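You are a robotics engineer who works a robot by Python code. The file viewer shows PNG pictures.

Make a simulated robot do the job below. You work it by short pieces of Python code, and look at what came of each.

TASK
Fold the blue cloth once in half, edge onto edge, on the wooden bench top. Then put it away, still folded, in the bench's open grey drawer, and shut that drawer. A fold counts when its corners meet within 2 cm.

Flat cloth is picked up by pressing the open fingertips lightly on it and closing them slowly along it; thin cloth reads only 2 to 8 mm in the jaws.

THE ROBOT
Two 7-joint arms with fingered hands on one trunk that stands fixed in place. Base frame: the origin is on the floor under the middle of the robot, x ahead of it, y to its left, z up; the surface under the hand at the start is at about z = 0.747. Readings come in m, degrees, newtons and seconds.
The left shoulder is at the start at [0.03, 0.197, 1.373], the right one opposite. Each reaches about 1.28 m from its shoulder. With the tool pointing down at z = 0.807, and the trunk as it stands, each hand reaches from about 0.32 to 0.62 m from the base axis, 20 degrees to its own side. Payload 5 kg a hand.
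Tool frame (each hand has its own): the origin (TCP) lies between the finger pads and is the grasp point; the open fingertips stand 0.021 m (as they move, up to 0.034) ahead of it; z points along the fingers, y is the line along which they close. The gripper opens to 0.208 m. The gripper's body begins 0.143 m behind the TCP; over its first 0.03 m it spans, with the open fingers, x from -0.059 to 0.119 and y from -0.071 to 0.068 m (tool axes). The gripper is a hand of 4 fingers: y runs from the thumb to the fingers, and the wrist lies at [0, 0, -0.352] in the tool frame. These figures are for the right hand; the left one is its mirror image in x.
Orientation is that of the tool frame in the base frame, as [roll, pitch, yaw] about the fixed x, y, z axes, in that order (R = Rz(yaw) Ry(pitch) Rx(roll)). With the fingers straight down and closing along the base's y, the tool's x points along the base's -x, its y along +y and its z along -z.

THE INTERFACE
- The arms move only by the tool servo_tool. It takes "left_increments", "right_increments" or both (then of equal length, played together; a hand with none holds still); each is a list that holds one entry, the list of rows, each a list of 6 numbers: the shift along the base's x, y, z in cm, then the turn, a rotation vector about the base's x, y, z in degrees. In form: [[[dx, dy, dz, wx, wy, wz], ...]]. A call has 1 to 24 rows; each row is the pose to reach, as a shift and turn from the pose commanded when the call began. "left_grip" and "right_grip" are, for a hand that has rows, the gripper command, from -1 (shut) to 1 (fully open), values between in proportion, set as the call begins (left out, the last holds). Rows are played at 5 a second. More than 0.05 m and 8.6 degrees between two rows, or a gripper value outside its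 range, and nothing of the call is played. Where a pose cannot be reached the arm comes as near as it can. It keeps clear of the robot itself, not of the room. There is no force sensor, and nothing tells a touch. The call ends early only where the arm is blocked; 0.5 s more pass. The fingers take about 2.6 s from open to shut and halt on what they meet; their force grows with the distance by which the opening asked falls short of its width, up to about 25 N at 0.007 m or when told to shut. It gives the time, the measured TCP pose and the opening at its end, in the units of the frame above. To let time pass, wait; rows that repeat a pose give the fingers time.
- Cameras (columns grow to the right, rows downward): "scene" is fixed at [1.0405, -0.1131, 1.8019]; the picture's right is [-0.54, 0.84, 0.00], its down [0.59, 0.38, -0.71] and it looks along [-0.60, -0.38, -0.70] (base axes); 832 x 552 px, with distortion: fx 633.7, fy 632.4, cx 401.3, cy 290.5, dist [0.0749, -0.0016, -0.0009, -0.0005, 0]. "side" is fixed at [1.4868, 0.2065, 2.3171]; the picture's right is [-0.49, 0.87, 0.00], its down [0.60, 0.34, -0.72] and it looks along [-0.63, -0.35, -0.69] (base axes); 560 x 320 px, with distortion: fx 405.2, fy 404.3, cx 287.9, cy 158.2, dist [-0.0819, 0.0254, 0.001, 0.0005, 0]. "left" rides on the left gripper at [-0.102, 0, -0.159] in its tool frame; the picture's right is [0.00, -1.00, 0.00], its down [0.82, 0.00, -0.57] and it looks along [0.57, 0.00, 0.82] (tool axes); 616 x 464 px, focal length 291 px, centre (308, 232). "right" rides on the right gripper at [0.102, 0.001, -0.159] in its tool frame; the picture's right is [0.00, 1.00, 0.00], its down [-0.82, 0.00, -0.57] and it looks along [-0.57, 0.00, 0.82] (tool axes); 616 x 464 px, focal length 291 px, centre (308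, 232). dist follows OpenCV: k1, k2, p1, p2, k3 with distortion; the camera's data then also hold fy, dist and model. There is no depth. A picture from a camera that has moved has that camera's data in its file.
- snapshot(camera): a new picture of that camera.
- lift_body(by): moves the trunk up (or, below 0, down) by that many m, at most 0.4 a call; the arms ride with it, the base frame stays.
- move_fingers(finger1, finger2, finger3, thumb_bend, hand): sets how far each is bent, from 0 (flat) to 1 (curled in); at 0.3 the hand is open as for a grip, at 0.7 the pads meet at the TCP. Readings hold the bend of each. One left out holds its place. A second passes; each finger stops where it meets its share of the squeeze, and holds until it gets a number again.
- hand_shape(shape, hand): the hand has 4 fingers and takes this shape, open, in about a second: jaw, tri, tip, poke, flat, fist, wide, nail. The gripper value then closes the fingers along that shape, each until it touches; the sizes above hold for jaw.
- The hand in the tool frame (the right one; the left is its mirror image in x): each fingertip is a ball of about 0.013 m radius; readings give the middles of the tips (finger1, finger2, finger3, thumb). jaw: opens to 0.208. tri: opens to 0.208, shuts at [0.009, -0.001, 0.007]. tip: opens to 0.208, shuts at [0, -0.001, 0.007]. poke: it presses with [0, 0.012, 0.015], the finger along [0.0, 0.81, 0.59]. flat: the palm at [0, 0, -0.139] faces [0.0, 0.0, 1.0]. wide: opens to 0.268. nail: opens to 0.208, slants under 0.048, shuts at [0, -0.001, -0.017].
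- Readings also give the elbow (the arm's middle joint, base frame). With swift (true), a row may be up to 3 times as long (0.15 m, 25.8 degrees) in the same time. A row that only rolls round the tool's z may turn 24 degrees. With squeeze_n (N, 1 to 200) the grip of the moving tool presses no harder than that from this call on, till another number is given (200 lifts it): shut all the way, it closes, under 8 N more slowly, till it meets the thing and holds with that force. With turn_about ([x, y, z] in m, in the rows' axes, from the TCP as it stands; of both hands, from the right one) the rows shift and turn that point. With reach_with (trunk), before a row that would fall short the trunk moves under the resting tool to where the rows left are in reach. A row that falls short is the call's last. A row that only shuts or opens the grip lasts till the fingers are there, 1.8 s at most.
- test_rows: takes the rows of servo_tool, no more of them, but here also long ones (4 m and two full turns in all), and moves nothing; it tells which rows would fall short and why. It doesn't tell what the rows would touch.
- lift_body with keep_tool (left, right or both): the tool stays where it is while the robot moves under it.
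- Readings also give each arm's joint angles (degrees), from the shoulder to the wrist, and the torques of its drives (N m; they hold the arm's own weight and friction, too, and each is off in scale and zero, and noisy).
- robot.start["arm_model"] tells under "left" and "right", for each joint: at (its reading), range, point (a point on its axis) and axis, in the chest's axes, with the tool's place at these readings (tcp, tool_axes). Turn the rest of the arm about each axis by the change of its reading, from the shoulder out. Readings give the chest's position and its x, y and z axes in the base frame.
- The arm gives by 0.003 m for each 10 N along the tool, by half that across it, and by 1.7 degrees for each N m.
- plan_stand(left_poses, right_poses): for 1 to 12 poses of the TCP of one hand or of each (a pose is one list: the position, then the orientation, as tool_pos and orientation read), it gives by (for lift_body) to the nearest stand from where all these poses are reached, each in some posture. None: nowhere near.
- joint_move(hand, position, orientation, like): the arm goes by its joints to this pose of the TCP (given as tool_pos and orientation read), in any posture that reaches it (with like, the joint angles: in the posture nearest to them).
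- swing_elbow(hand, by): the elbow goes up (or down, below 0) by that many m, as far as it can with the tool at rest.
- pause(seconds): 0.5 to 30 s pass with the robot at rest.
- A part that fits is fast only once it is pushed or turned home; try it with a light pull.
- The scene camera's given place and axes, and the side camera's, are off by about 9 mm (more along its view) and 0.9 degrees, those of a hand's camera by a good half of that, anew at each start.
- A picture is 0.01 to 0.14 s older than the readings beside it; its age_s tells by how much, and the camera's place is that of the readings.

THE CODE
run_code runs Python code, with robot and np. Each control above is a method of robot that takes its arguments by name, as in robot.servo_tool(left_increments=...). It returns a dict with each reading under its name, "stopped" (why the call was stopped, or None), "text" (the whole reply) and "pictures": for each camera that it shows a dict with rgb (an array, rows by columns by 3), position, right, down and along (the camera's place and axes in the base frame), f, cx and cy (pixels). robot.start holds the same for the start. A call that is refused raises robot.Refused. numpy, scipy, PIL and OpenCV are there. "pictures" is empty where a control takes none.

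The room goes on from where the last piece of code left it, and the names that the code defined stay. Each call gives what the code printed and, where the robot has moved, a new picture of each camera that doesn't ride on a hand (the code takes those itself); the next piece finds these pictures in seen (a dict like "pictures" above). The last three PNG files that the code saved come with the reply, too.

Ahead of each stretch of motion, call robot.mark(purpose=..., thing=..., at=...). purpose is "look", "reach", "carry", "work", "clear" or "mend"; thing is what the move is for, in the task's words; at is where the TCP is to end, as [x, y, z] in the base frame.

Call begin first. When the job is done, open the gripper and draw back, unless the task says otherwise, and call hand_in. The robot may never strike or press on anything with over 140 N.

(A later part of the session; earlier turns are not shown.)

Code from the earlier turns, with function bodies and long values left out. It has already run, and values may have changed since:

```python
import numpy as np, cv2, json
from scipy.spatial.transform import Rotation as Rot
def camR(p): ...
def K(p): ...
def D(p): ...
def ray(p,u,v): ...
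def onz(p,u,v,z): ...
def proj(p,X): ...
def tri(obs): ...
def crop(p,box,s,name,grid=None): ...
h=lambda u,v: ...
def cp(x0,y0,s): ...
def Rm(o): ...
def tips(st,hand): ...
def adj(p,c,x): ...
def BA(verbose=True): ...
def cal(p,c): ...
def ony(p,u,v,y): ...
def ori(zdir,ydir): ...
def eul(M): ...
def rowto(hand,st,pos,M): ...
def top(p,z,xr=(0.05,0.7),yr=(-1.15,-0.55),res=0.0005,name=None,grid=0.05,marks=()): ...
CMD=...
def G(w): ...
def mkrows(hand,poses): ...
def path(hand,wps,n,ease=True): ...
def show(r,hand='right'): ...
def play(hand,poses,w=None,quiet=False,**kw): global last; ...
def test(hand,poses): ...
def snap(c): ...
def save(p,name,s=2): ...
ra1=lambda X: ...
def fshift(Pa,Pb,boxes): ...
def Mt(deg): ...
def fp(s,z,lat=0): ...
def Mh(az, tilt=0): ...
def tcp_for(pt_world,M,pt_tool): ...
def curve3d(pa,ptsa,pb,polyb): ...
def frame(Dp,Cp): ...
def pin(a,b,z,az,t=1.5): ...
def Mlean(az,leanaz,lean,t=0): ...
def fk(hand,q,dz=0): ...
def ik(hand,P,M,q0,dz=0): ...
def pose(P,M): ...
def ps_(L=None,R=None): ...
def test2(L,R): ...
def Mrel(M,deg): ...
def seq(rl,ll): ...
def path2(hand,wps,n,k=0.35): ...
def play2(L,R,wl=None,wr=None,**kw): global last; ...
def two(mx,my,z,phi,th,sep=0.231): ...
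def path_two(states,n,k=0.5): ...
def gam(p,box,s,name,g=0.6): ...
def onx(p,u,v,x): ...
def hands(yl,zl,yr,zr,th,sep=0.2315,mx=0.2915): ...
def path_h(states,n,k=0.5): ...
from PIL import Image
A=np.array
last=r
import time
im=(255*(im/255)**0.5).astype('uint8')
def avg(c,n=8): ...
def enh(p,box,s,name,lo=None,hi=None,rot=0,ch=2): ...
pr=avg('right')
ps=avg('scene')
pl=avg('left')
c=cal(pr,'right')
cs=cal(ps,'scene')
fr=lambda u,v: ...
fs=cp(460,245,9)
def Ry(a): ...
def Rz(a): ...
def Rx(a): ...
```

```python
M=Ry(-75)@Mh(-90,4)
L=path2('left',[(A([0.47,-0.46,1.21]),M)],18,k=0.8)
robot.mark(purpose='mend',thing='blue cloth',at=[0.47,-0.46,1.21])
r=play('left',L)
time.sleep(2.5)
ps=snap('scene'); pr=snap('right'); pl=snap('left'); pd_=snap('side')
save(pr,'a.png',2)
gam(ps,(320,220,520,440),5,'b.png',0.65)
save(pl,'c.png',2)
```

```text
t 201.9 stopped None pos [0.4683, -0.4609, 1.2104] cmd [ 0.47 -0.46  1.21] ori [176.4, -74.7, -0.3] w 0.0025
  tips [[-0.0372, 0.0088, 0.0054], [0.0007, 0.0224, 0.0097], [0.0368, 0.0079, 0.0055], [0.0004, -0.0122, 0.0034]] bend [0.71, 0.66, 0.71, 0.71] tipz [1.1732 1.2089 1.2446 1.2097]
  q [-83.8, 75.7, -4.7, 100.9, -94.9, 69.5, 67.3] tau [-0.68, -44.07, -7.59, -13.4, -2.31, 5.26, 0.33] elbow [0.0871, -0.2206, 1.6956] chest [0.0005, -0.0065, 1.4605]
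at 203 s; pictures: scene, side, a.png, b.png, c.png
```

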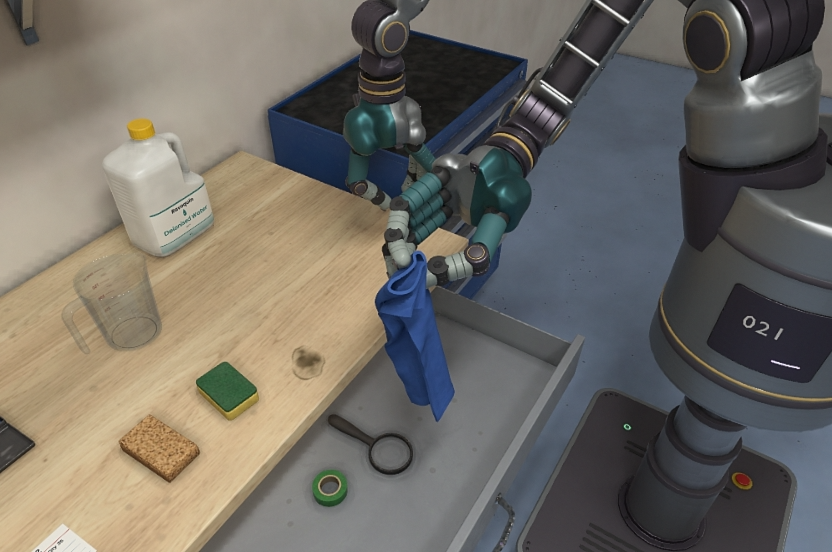

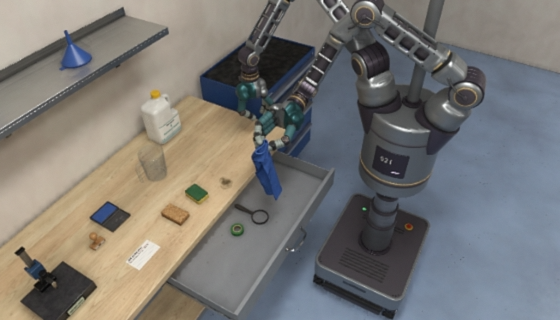

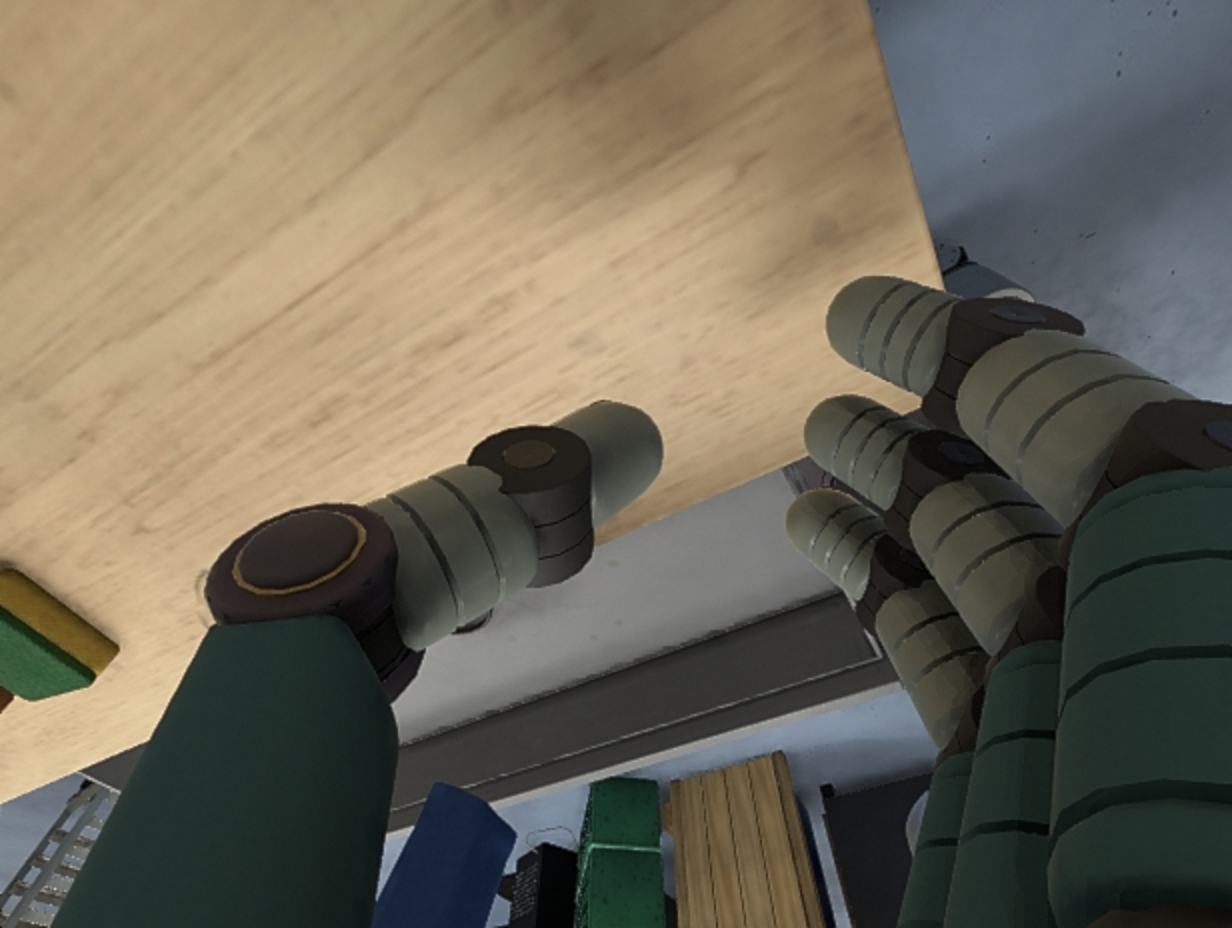

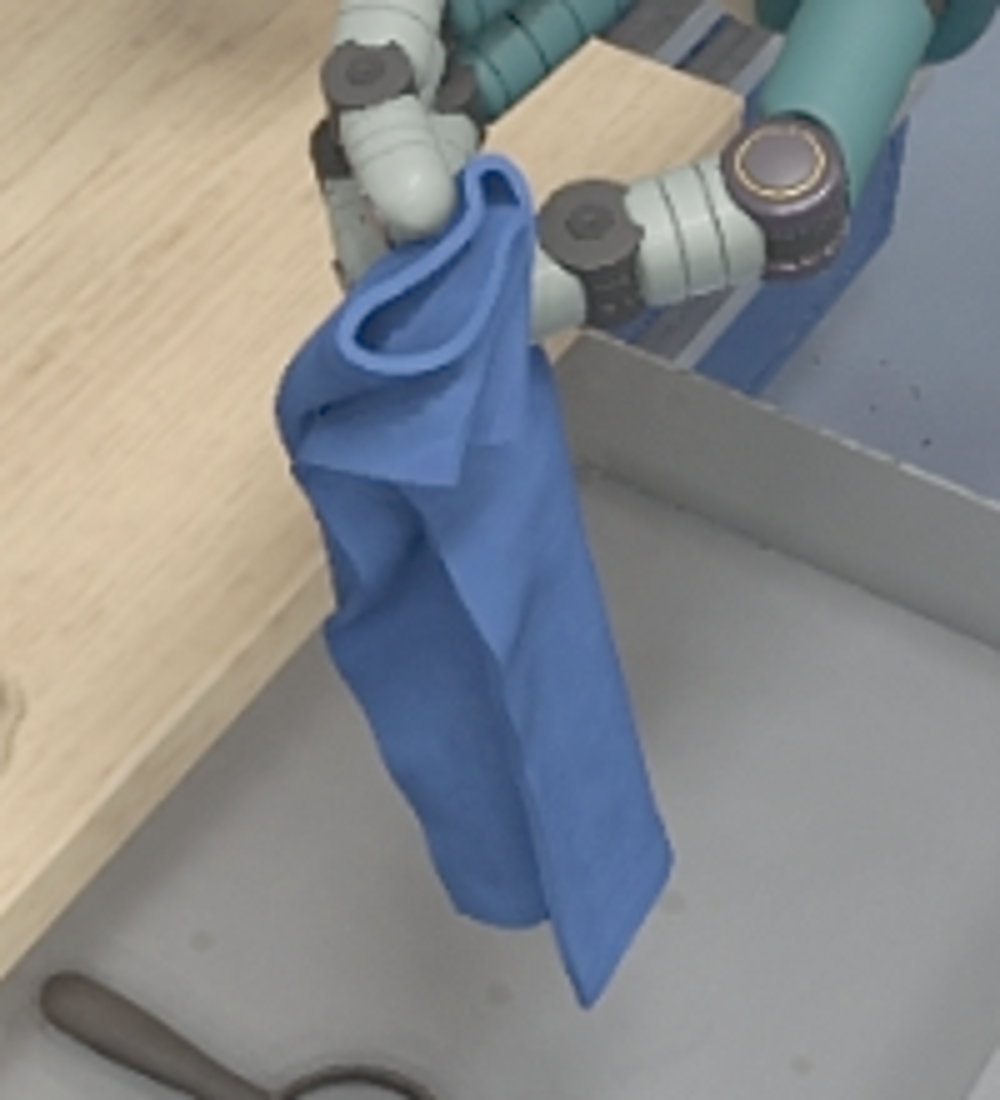

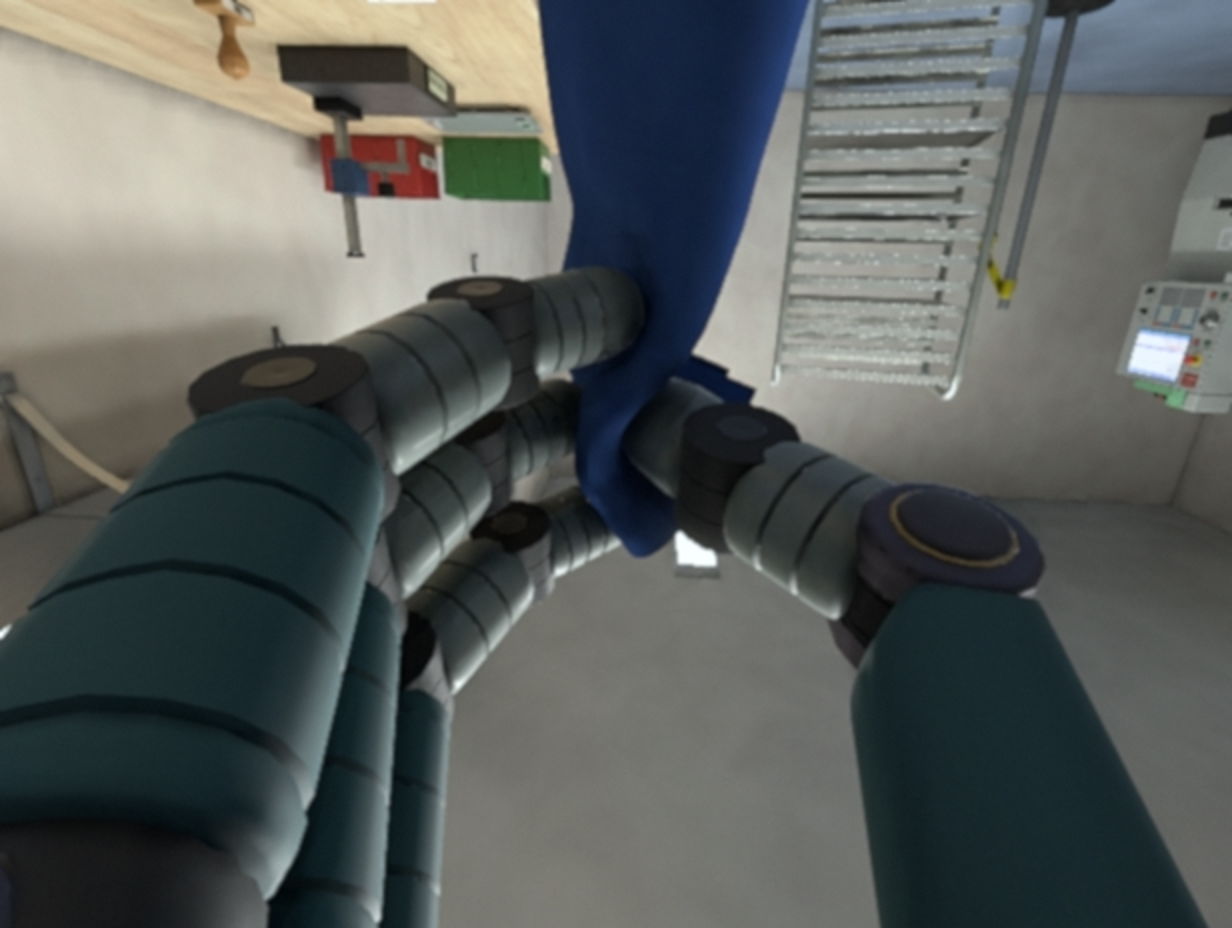

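```python
ps=avg('scene'); pr=avg('right'); pd_=avg('side')
enh(ps,(360,240,470,430),6,'a.png')
enh(pr,(170,370,280,464),8,'b.png',rot=180)
enh(pd_,(240,135,295,205),14,'c.png')
```

```text
at 203 s; pictures: a.png, b.png, c.png
```

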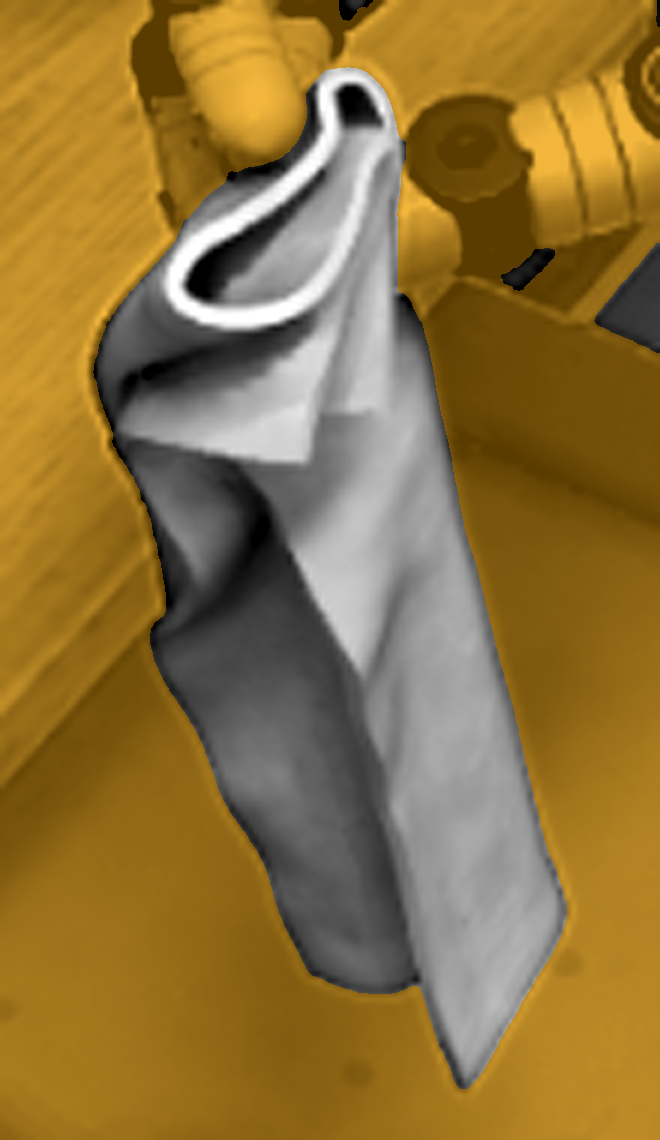

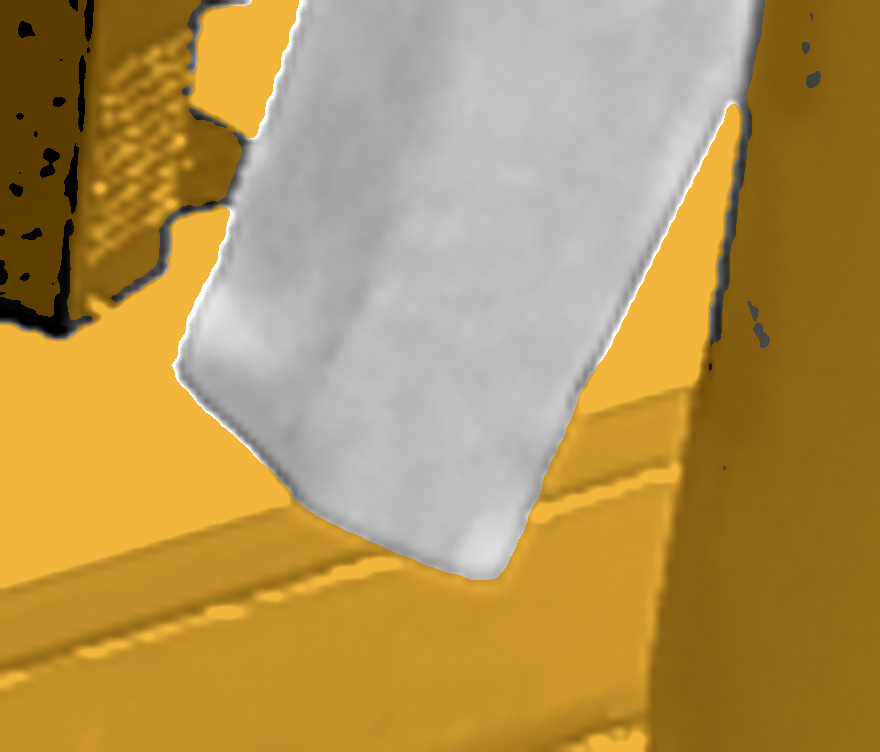

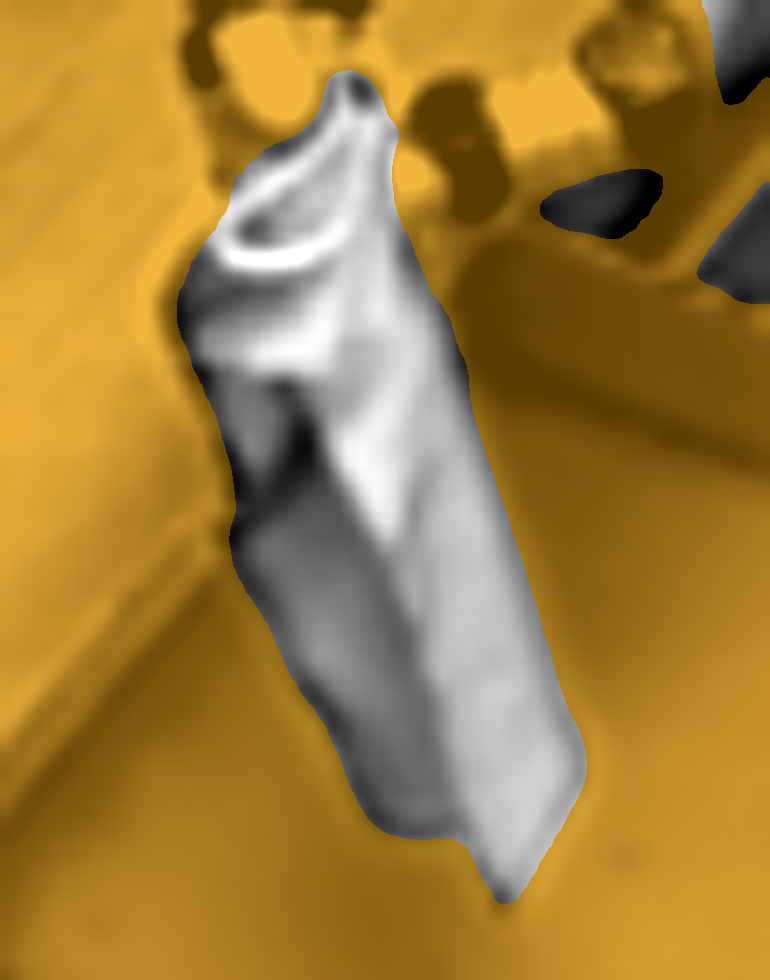

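```python
c=cal(pr,'right'); cs=cal(ps,'scene')
fr=lambda u,v:(280-(u+.5)/8-.5,464-(v+.5)/8-.5); fs=cp(360,240,6)
for nm,a,b in (('crease',(490,575),(310,970)),('keel',(178,370),(568,910)),('B?',(178,370),(465,1085))):
    print(nm,tri([(c,*fr(*a)),(cs,*fs(*b))]))
for z in (0.94,0.96,0.98):
    print(z,'scene: B',onz(cs,*fs(465,1085),z)[:2],'keel',onz(cs,*fs(568,910),z)[:2],'tubeL',onz(cs,*fs(310,970),z)[:2],'tubeR',onz(cs,*fs(420,985),z)[:2])
    print(z,'right: ',[onz(c,*fr(*a),z)[:2] for a in ((178,370),(300,505),(490,575))])
for az in (150,165,180,0,-20):
    print(az,ik('right',A([0.36,-0.77,0.93]),Mh(az,0),last['right_joint angles'] if az>100 else [70,40,10,110,-60,30,-20],0.09))
```

```text
crease (array([ 0.4771, -0.4553,  0.9324]), [0.0004, 0.0004])
keel (array([ 0.436 , -0.3952,  0.9581]), [0.0012, 0.0012])
B? (array([ 0.4725, -0.3828,  0.9396]), [0.0221, 0.0221])
0.94 scene: B [ 0.4911 -0.3963] keel [ 0.4243 -0.402 ] tubeL [ 0.4816 -0.452 ] tubeR [ 0.4693 -0.4237]
0.94 right:  [array([ 0.4639, -0.3594]), array([ 0.4493, -0.4238]), array([ 0.4654, -0.4667])]
0.96 scene: B [ 0.5037 -0.3898] keel [ 0.4384 -0.3953] tubeL [ 0.4944 -0.4442] tubeR [ 0.4824 -0.4165]
0.96 right:  [array([ 0.4327, -0.3974]), array([ 0.4193, -0.4564]), array([ 0.4341, -0.4957])]
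0.98 scene: B [ 0.5162 -0.3833] keel [ 0.4525 -0.3887] tubeL [ 0.5072 -0.4364] tubeR [ 0.4954 -0.4094]
0.98 right:  [array([ 0.4015, -0.4354]), array([ 0.3894, -0.4891]), array([ 0.4028, -0.5248])]
150 (array([  95.4004,   55.4903,   52.2176,   95.1129,  -75.3962,   50.3574, -160.0046]), np.float64(0.0013497993318144922))
165 (array([ 102.9172,   67.1257,   69.1568,   95.9668,  -89.9815,   64.5817, -171.    ]), np.float64(4.752187129439938))
180 (array([  95.741 ,   54.3457,   52.0054,  103.4801,  -90.0089,   48.148 , -171.    ]), np.float64(43.16465443963164))
0 (array([ 75.8012,  44.2784,  20.7517,  95.1065, -47.2063,  32.641 , -24.5187]), np.float64(0.0012695997635469238))
-20 (array([ 72.9557,  43.6094,  16.6364,  95.108 , -42.7611,  31.0543,  -7.5239]), np.float64(0.0006708513306017599))
at 203 s; pictures: none, as the robot has not moved
```

```python
M0=CMD['left'][1]; M1=Rz(-85)@M0
L=path2('left',[(A([0.45,-0.66,1.235]),Rz(-42)@M0),(A([0.37,-0.84,1.205]),M1)],20,k=0.8)
test('left',L)
sv=CMD['left']; CMD['left']=[L[-1][0],L[-1][1]]
L2=path2('left',[(A([0.374,-0.822,1.18]),M1),(A([0.395,-0.72,1.08]),M1),(A([0.417,-0.62,0.985]),M1)],14)
CMD['left']=sv
test('left',[L[9],L[19],L2[4],L2[9],L2[13]])
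for P in ([0.37,-0.84,1.205],[0.417,-0.62,0.985]):
    print(ik('left',A(P),M1,[-55,80,15,80,-60,70,20],0.09), A(P)-0.352*M1[:,2], A(P)+M1@A([-0.119,0,-0.159]))
```

```text
left hand would fall short: row 13, 14, 15, 16, 17, 18, 19, 20 (row 13: joint 5 at its end (1 is at the shoulder); short by 0.027 m and 6.0 degrees; another posture of the arm reaches the last pose; with reach_with the robot looks for a place from which the rows are in reach)
left fingertips at the last pose, as now bent (base frame): [[0.36, -0.836, 1.168], [0.347, -0.849, 1.203], [0.361, -0.855, 1.24], [0.38, -0.843, 1.204]]
left hand would fall short: row 2, 3, 4, 5 (row 2: joint 5 at its end (1 is at the shoulder); short by 0.142 m and 31.0 degrees; another posture of the arm reaches the last pose; with reach_with the robot looks for a place from which the rows are in reach)
left fingertips at the last pose, as now bent (base frame): [[0.407, -0.616, 0.948], [0.394, -0.629, 0.983], [0.408, -0.635, 1.02], [0.427, -0.623, 0.984]]
(array([ -23.7108,  109.6514,   65.4264,   73.1501, -162.6325,   14.9087,  -22.0588]), np.float64(0.0070385004414175965)) [ 0.3649 -0.5     1.2959] [ 0.365  -0.6557  1.1311]
(array([-35.6417,  95.0006,   4.0031,  87.8713, -50.2315, -53.643 , -95.0674]), np.float64(0.006355739965455035)) [ 0.4119 -0.28    1.0759] [ 0.412  -0.4357  0.9111]
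at 203 s; pictures: scene, side
```

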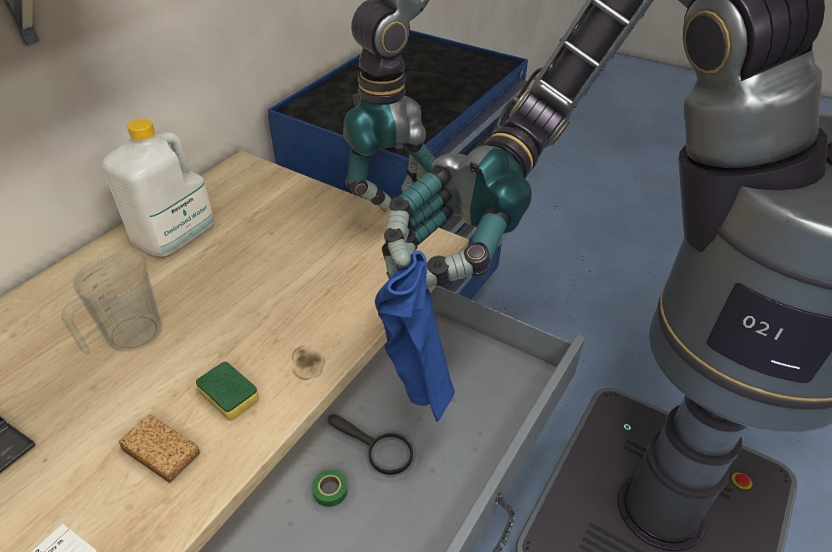

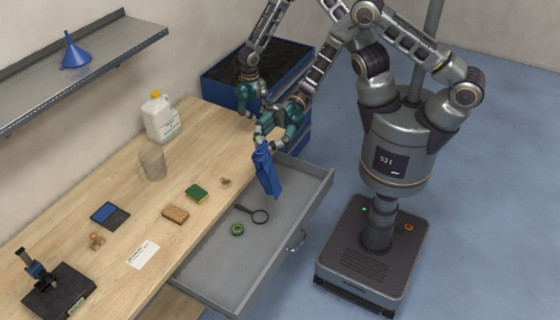

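```python
def ML(yaw,tilt,roll=4): return Rz(yaw)@Ry(-tilt)@Mh(-90,roll)
def tt(hand,poses):
    return robot.test_rows(**{hand+'_increments':[mkrows(hand,poses)]})['text'].split('\n')[0][:170]
for mid in ([(-40,50),(-75,45)],[(-35,45),(-70,35)],[(-45,55),(-85,45)],[(-30,40),(-65,30)]):
  for tf in (60,70):
    L=path2('left',[(A([0.45,-0.60,1.22]),ML(*mid[0])),(A([0.40,-0.74,1.21]),ML(*mid[1])),(A([0.37,-0.84,1.20]),ML(-85,tf))],24,k=0.5)
    print(mid,tf,tt('left',L))
    q=last['left_joint angles']
    out=[]
    for p,M in L:
        q,e=ik('left',p,M,q,0.09); out.append(np.round(q[4:]).astype(int).tolist())
    print('   ',out[3::4],round(e,3))
```

```text
[(-40, 50), (-75, 45)] 60 every row is in reach
    [[-102, 58, 63], [-112, 41, 54], [-124, 24, 46], [-134, 2, 36], [-139, -7, 28], [-152, 3, 14]] 0.001
[(-40, 50), (-75, 45)] 70 every row is in reach
    [[-103, 57, 62], [-113, 38, 53], [-127, 19, 44], [-136, -4, 34], [-146, 0, 21], [-163, 13, -5]] 0.002
[(-35, 45), (-70, 35)] 60 every row is in reach
    [[-100, 56, 60], [-102, 37, 42], [-88, 23, 4], [-67, 34, -54], [-68, 24, -68], [-65, -7, -62]] 0.003
[(-35, 45), (-70, 35)] 70 every row is in reach
    [[-101, 55, 59], [-101, 35, 39], [-82, 24, -11], [-65, 35, -62], [-74, 13, -61], [-145, 17, -34]] 0.001
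[(-45, 55), (-85, 45)] 60 every row is in reach
    [[-107, 59, 67], [-125, 43, 65], [-148, 26, 61], [-163, -2, 46], [-163, -11, 41], [-163, 3, 25]] 0.001
[(-45, 55), (-85, 45)] 70 every row is in reach
    [[-107, 58, 67], [-127, 42, 65], [-152, 22, 60], [-163, -8, 43], [-163, -5, 35], [-163, 13, -5]] 0.002
[(-30, 40), (-65, 30)] 60 every row is in reach
    [[-96, 55, 55], [-89, 39, 28], [-75, 35, -15], [-63, 43, -60], [-68, 27, -69], [-65, -7, -62]] 0.004
[(-30, 40), (-65, 30)] 70 every row is in reach
    [[-96, 54, 54], [-88, 38, 24], [-72, 37, -26], [-63, 42, -64], [-74, 16, -62], [-146, 16, -33]] 0.001
at 203 s; pictures: scene, side
```

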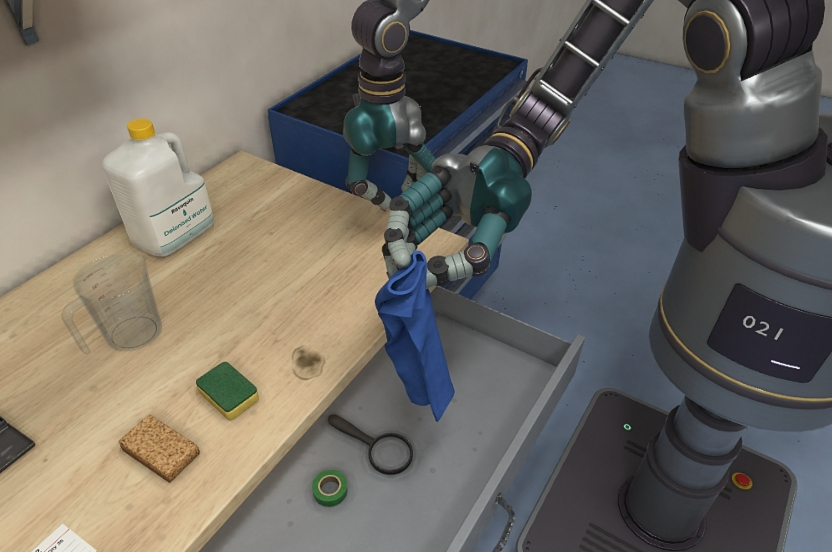

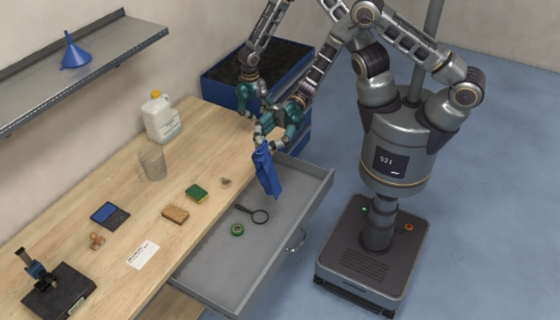

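```python
L=path2('left',[(A([0.45,-0.60,1.225]),ML(-35,47)),(A([0.40,-0.74,1.215]),ML(-68,40)),(A([0.37,-0.83,1.205]),ML(-82,52))],22,k=0.7)
print(tt('left',L))
print(np.round(np.abs(np.diff(np.array([[0]*6]+mkrows('left',L)),axis=0)).max(0),1))
robot.mark(purpose='mend',thing='blue cloth',at=[0.37,-0.83,1.205])
r=play('left',L)
time.sleep(2.5)
ps=avg('scene',4); pr=snap('right'); pl=snap('left'); pd_=snap('side')
save(pr,'a.png',2)
gam(ps,(170,90,390,330),5,'b.png',0.65)
save(pl,'c.png',2)
```

```text
every row is in reach
[1.  2.5 0.2 2.9 3.4 5.7]
t 208.2 stopped None pos [0.3687, -0.8304, 1.2043] cmd [ 0.37  -0.83   1.205] ori [176.1, -51.8, -82.0] w 0.0002
  tips [[-0.0372, 0.0088, 0.0054], [-0.0001, 0.0241, 0.0113], [0.0367, 0.007, 0.0052], [0.0001, -0.0093, 0.0041]] bend [0.72, 0.65, 0.72, 0.71] tipz [1.1721 1.1983 1.2302 1.2015]
  q [-47.9, 82.8, 30.5, 68.2, -72.9, 10.4, -59.2] tau [-7.52, -52.59, 15.36, -17.7, -0.73, -4.1, 0.37] elbow [0.3336, -0.1417, 1.6095] chest [0.0015, -0.0066, 1.4606]
at 210 s; pictures: scene, side, a.png, b.png, c.png
```

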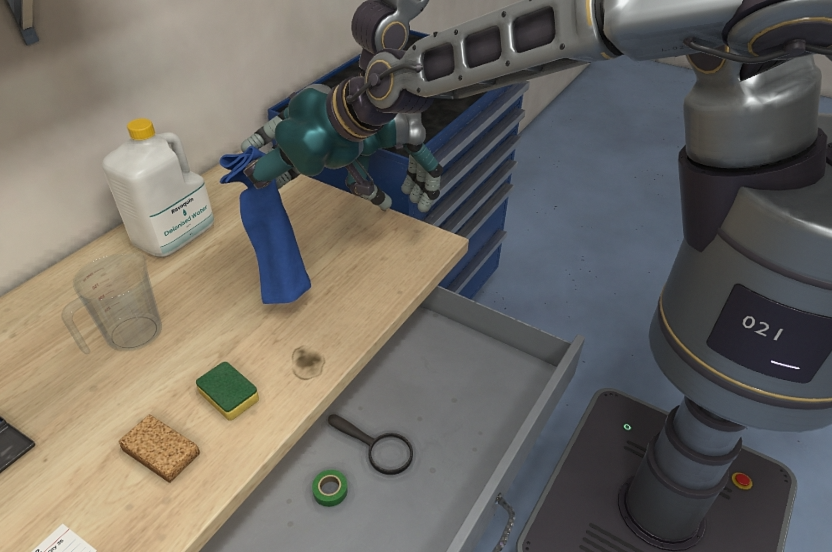

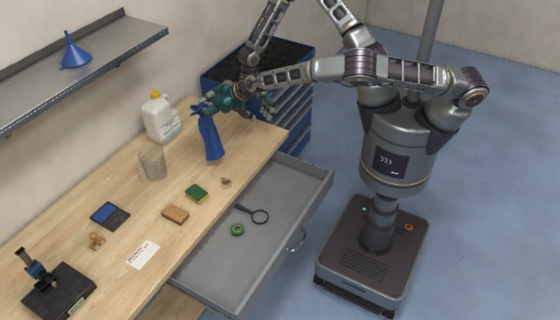

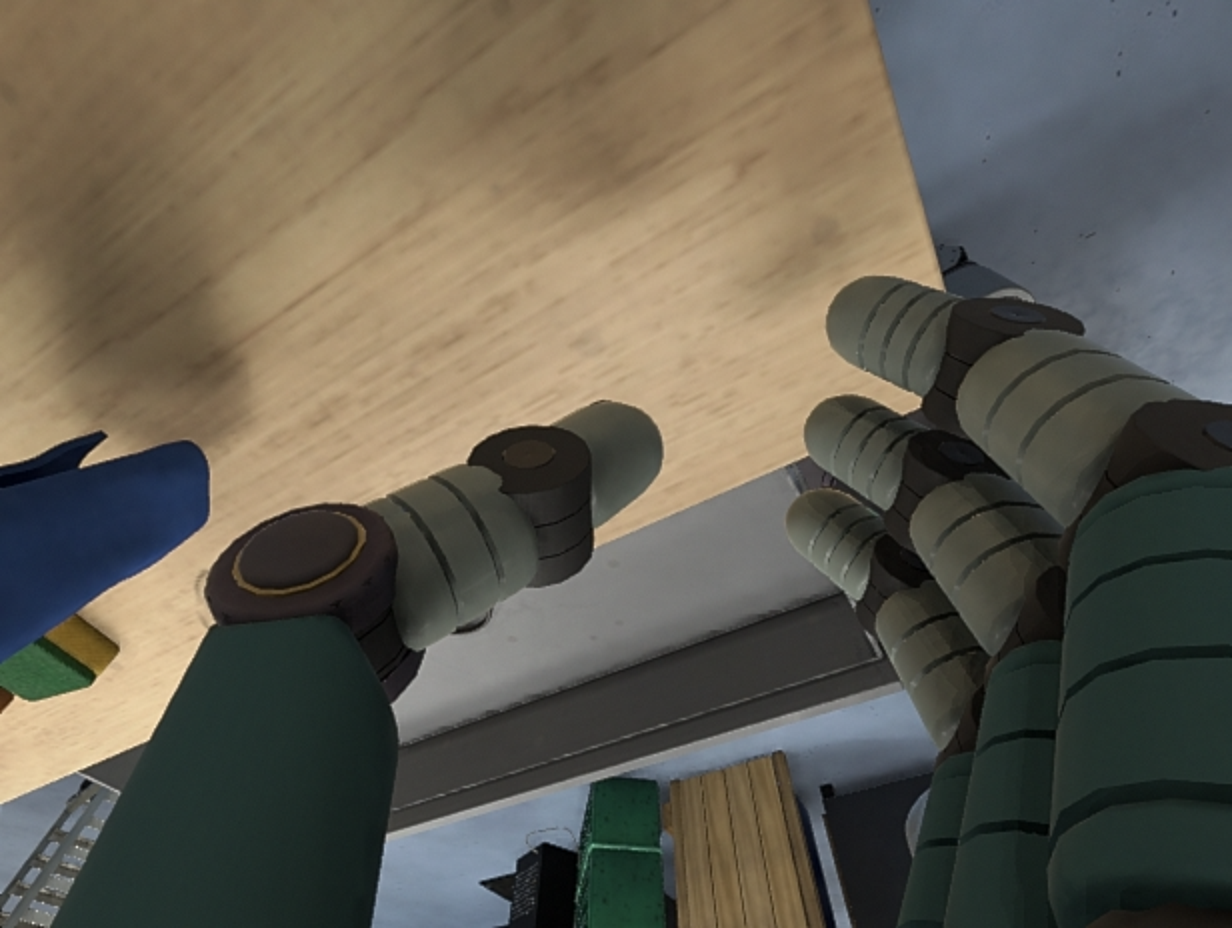

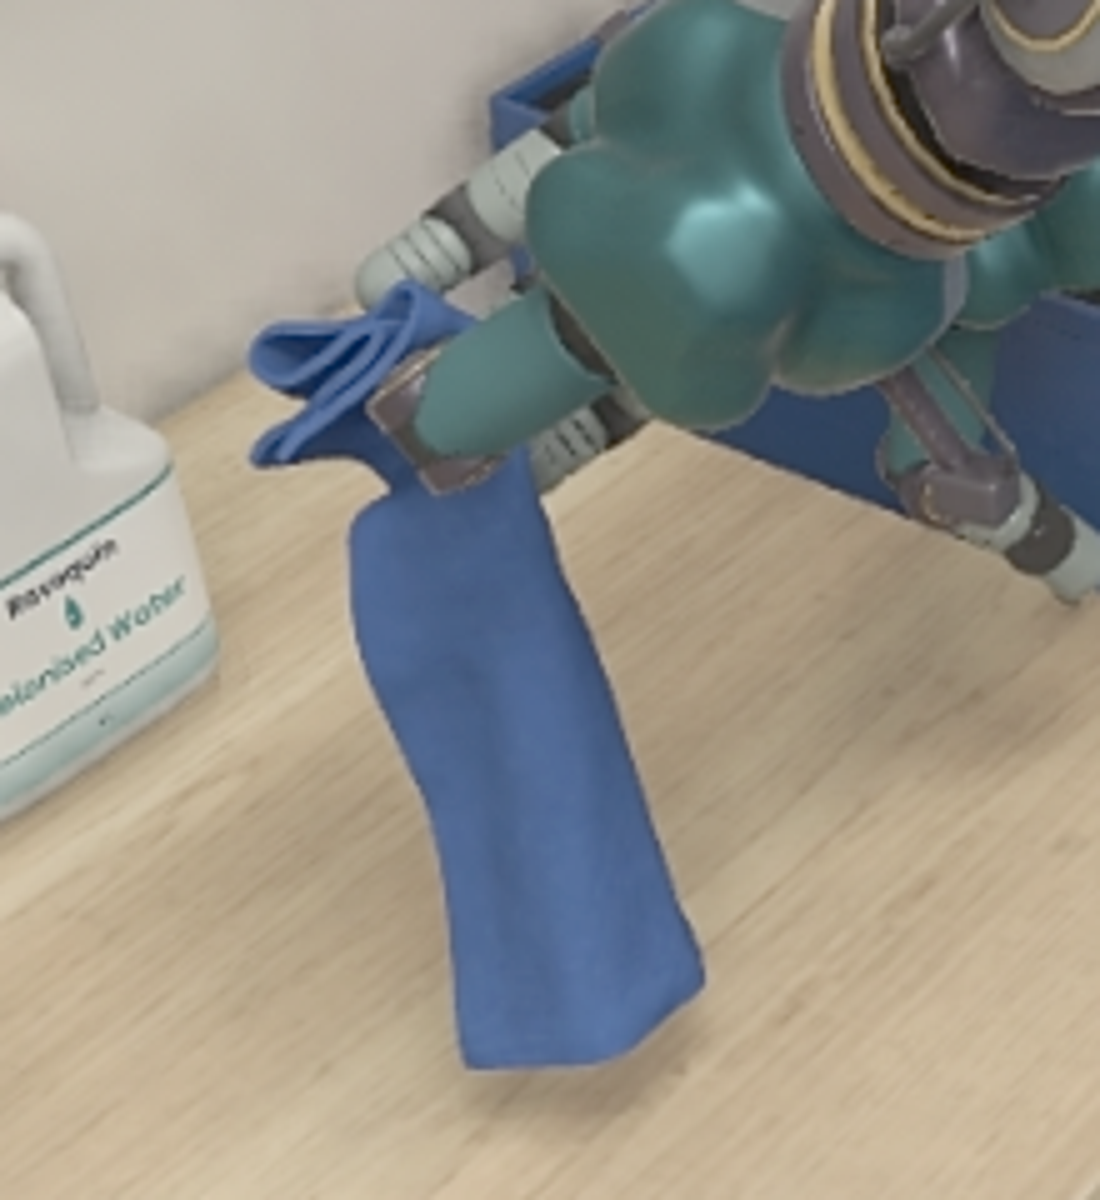

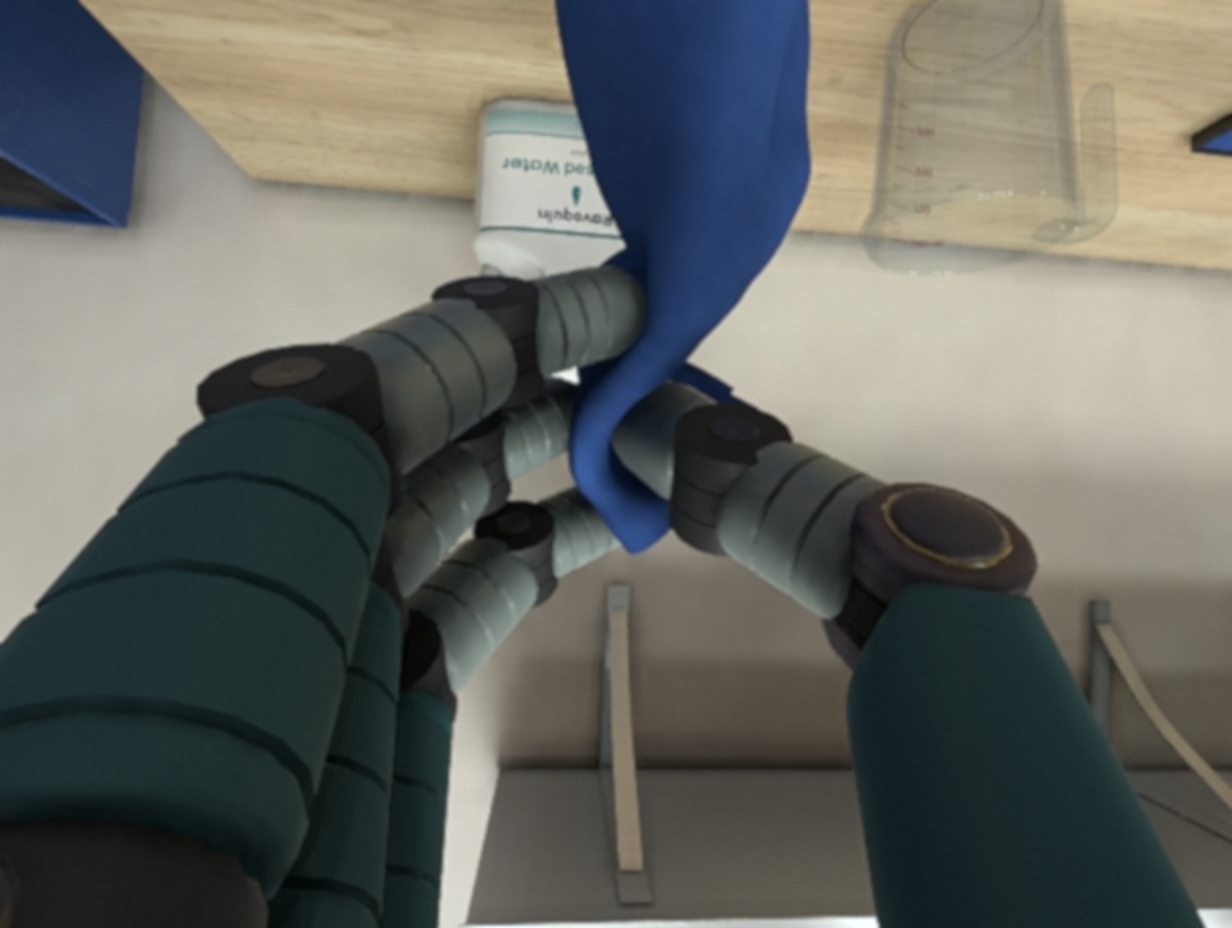

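```python
c=cal(pr,'right'); cs=cal(ps,'scene'); fs=cp(170,90,5)
print('B',tri([(c,*h(102,432)),(cs,*fs(465,1065))]))
print('keel',tri([(c,*h(208,520)),(cs,*fs(705,985))]))
for z in (0.93,0.945,0.96):
    print(z,'scene',[onz(cs,*fs(*a),z)[:2] for a in ((465,1065),(620,1055),(705,985))],'right',[onz(c,*h(*a),z)[:2] for a in ((102,432),(190,441),(208,470),(208,520))])
gam(pr,(0,190,130,330),7,'a.png',0.5)
```

```text
B (array([ 0.4229, -0.8231,  0.9182]), [0.0127, 0.0127])
keel (array([ 0.3664, -0.7558,  0.9581]), [0.0016, 0.0016])
0.93 scene [array([ 0.4318, -0.8284]), array([ 0.3945, -0.7813]), array([ 0.3445, -0.7789])] right [array([ 0.3971, -0.8128]), array([ 0.3626, -0.7867]), array([ 0.3702, -0.7699]), array([ 0.4   , -0.7468])]
0.945 scene [array([ 0.4421, -0.8162]), array([ 0.4055, -0.7699]), array([ 0.3564, -0.7675])] right [array([ 0.3787, -0.8129]), array([ 0.3463, -0.7885]), array([ 0.3534, -0.7727]), array([ 0.3814, -0.7509])]
0.96 scene [array([ 0.4524, -0.8039]), array([ 0.4164, -0.7584]), array([ 0.3682, -0.7561])] right [array([ 0.3603, -0.8131]), array([ 0.3299, -0.7902]), array([ 0.3366, -0.7754]), array([ 0.3628, -0.755 ])]
at 210 s; pictures: a.png
```

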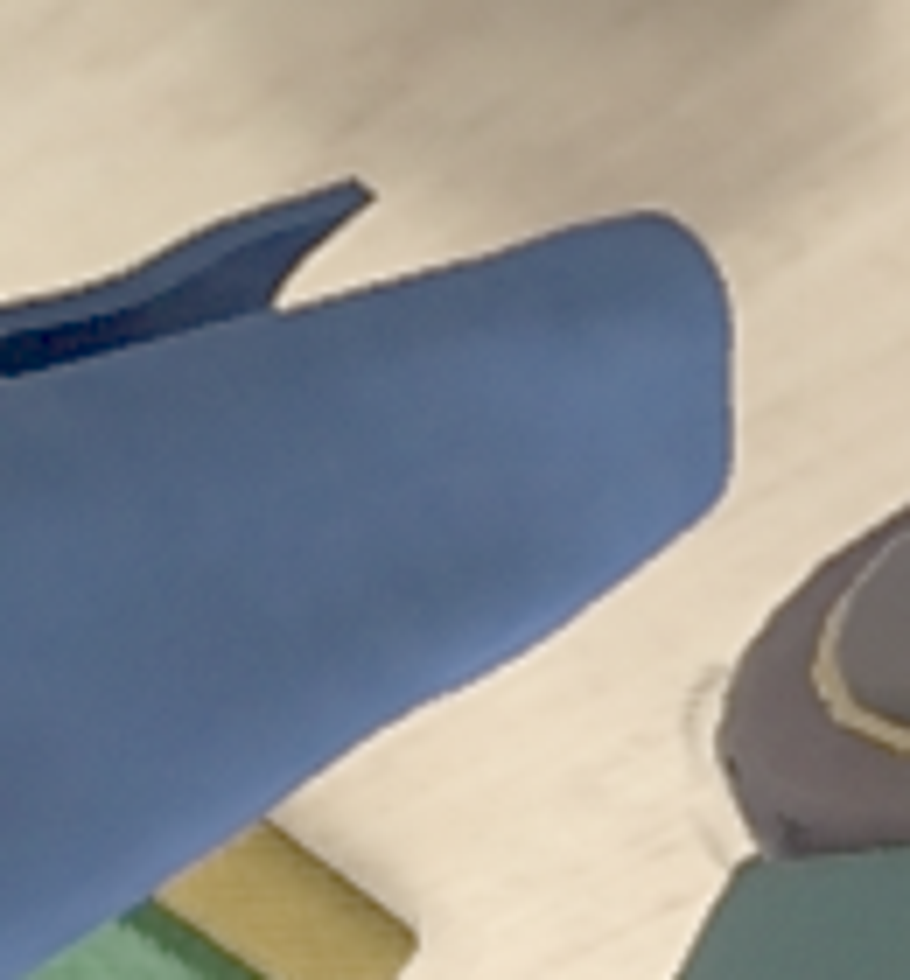

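```python
def proj(p,P):
    Xc=(np.atleast_2d(P)-p['position'])@camR(p).T; xn=Xc[:,0]/Xc[:,2]; yn=Xc[:,1]/Xc[:,2]; d=D(p); r2=xn*xn+yn*yn
    k=1+d[0]*r2+d[1]*r2*r2
    return np.c_[(xn*k)*p['f']+p['cx'],(yn*k)*p.get('fy',p['f'])+p['cy']]
for z in (0.93,0.945,0.96):
    P=onz(cs,*fs(465,1065),z); print(P,(proj(c,P)[0]-[0,190])*7)
    P=onz(c,*h(102,432),z); print('  D?',P,(proj(cs,P)[0]-[170,90])*5)
pr=avg('right'); enh(pr,(0,195,120,300),9,'a.png')
ps=avg('scene'); enh(ps,(210,140,330,315),6,'b.png')
```

```text
[ 0.4318 -0.8284  0.93  ] [112.6652 201.2653]
  D? [ 0.3971 -0.8128  0.93  ] [ 552.1822 1027.094 ]
[ 0.4421 -0.8162  0.945 ] [ 70.4295 348.2362]
  D? [ 0.3787 -0.8129  0.945 ] [577.655  972.9561]
[ 0.4524 -0.8039  0.96  ] [ 27.2654 498.4376]
  D? [ 0.3603 -0.8131  0.96  ] [603.0455 918.9264]
at 210 s; pictures: a.png, b.png
```

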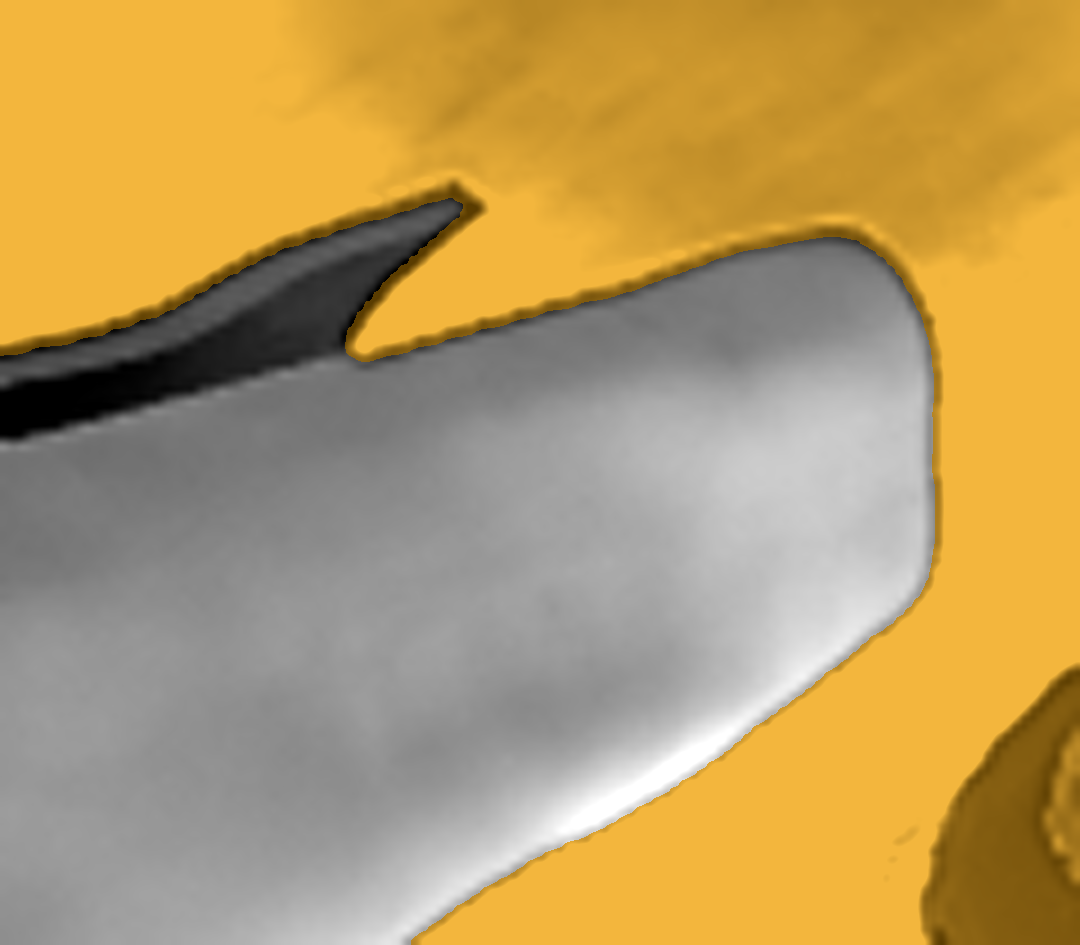

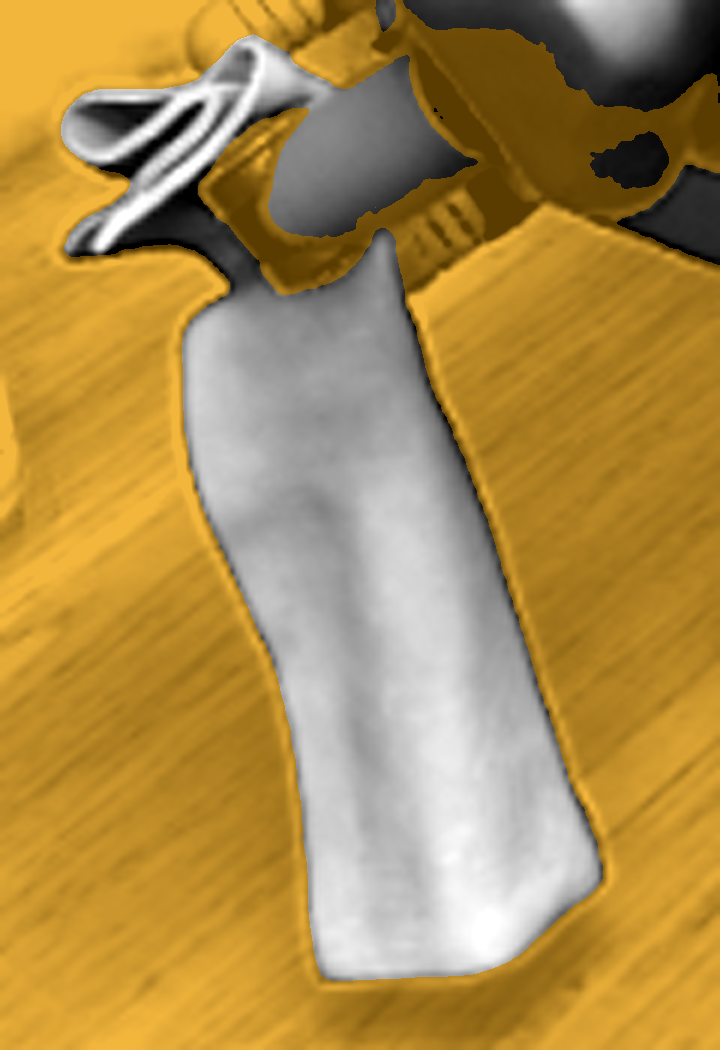

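```python
pd_=snap('side')
print('cab top corner',tri([(cs,527,60),(pd_,313,48)]),tri([(cs,269,110),(pd_,200,77)]))
def MR(yaw,th,roll=0): return Rz(yaw)@Ry(-th)@Mh(90,roll)
Lp=A([0.44,-0.60,1.29]); Rp=A([0.35,-0.565,1.075])
L=path2('left',[(A([0.41,-0.72,1.265]),ML(-103,50)),(Lp,ML(-128,52))],20,k=0.8)
R=path2('right',[(A([0.20,-0.68,1.07]),MR(35,35)),(Rp,MR(7,80))],20,k=0.8)
test2(L,R)
for hd,PP in (('left',L),('right',R)):
    q=last[hd+'_joint angles']
    for i,(p,M) in enumerate(PP):
        q,e=ik(hd,p,M,q,0.09)
        if i%5==4: print(hd,np.round(q),round(e,3),'wrist',np.round(p-0.352*M[:,2],3))
print(np.round(np.abs(np.diff(np.array([[0]*6]+mkrows('right',R)),axis=0)).max(0),1))
```

```text
cab top corner (array([-0.6889, -0.8056,  1.0188]), [0.0111, 0.0111]) (array([-0.1959, -1.3739,  0.9074]), [0.0042, 0.0042])
right hand would fall short: row 3, 4, 5, 6, 7, 8, 9, 10, 11, 12, 13, 14, 15, 16, 17, 18, 19, 20 (row 3: joint 1, 7 at its end (1 is at the shoulder); short by 0.007 m and 4.0 degrees; another posture of the arm reaches the last pose; with reach_with the robot looks for a place from which the rows are in reach)
left fingertips at the last pose, as now bent (base frame): [[0.443, -0.58, 1.258], [0.414, -0.59, 1.285], [0.416, -0.616, 1.316], [0.444, -0.608, 1.288]]
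right fingertips at the last pose, as now bent (base frame): [[0.343, -0.491, 1.038], [0.35, -0.49, 1.075], [0.356, -0.489, 1.111], [0.349, -0.563, 1.076]]
left [-36.  86.  47.  69. -67.  22. -85.] 0.001 wrist [ 0.404 -0.52   1.452]
left [ -23.   90.   64.   69.  -58.   39. -116.] 0.0 wrist [ 0.494 -0.463  1.491]
left [ -17.   94.   73.   64.  -50.   58. -140.] 0.0 wrist [ 0.584 -0.417  1.506]
left [ -16.   95.   76.   59.  -47.   69. -152.] 0.0 wrist [ 0.63  -0.397  1.506]
right [ 128.   45.   68.  112.  -57.   49. -171.] 30.808 wrist [ 0.103 -0.782  1.393]
right [ 128.   57.   73.  102.  -39.   56. -171.] 78.319 wrist [ 0.023 -0.79   1.345]
right [ 128.  117.  120.  103.  -73.   88. -151.] 91.779 wrist [-0.014 -0.695  1.223]
right [ 128.  117.  106.   98.  -57.   70. -166.] 138.235 wrist [ 0.006 -0.607  1.136]
[1.8 1.3 0.6 3.6 5.2 3.3]
at 210 s; pictures: scene, side
```

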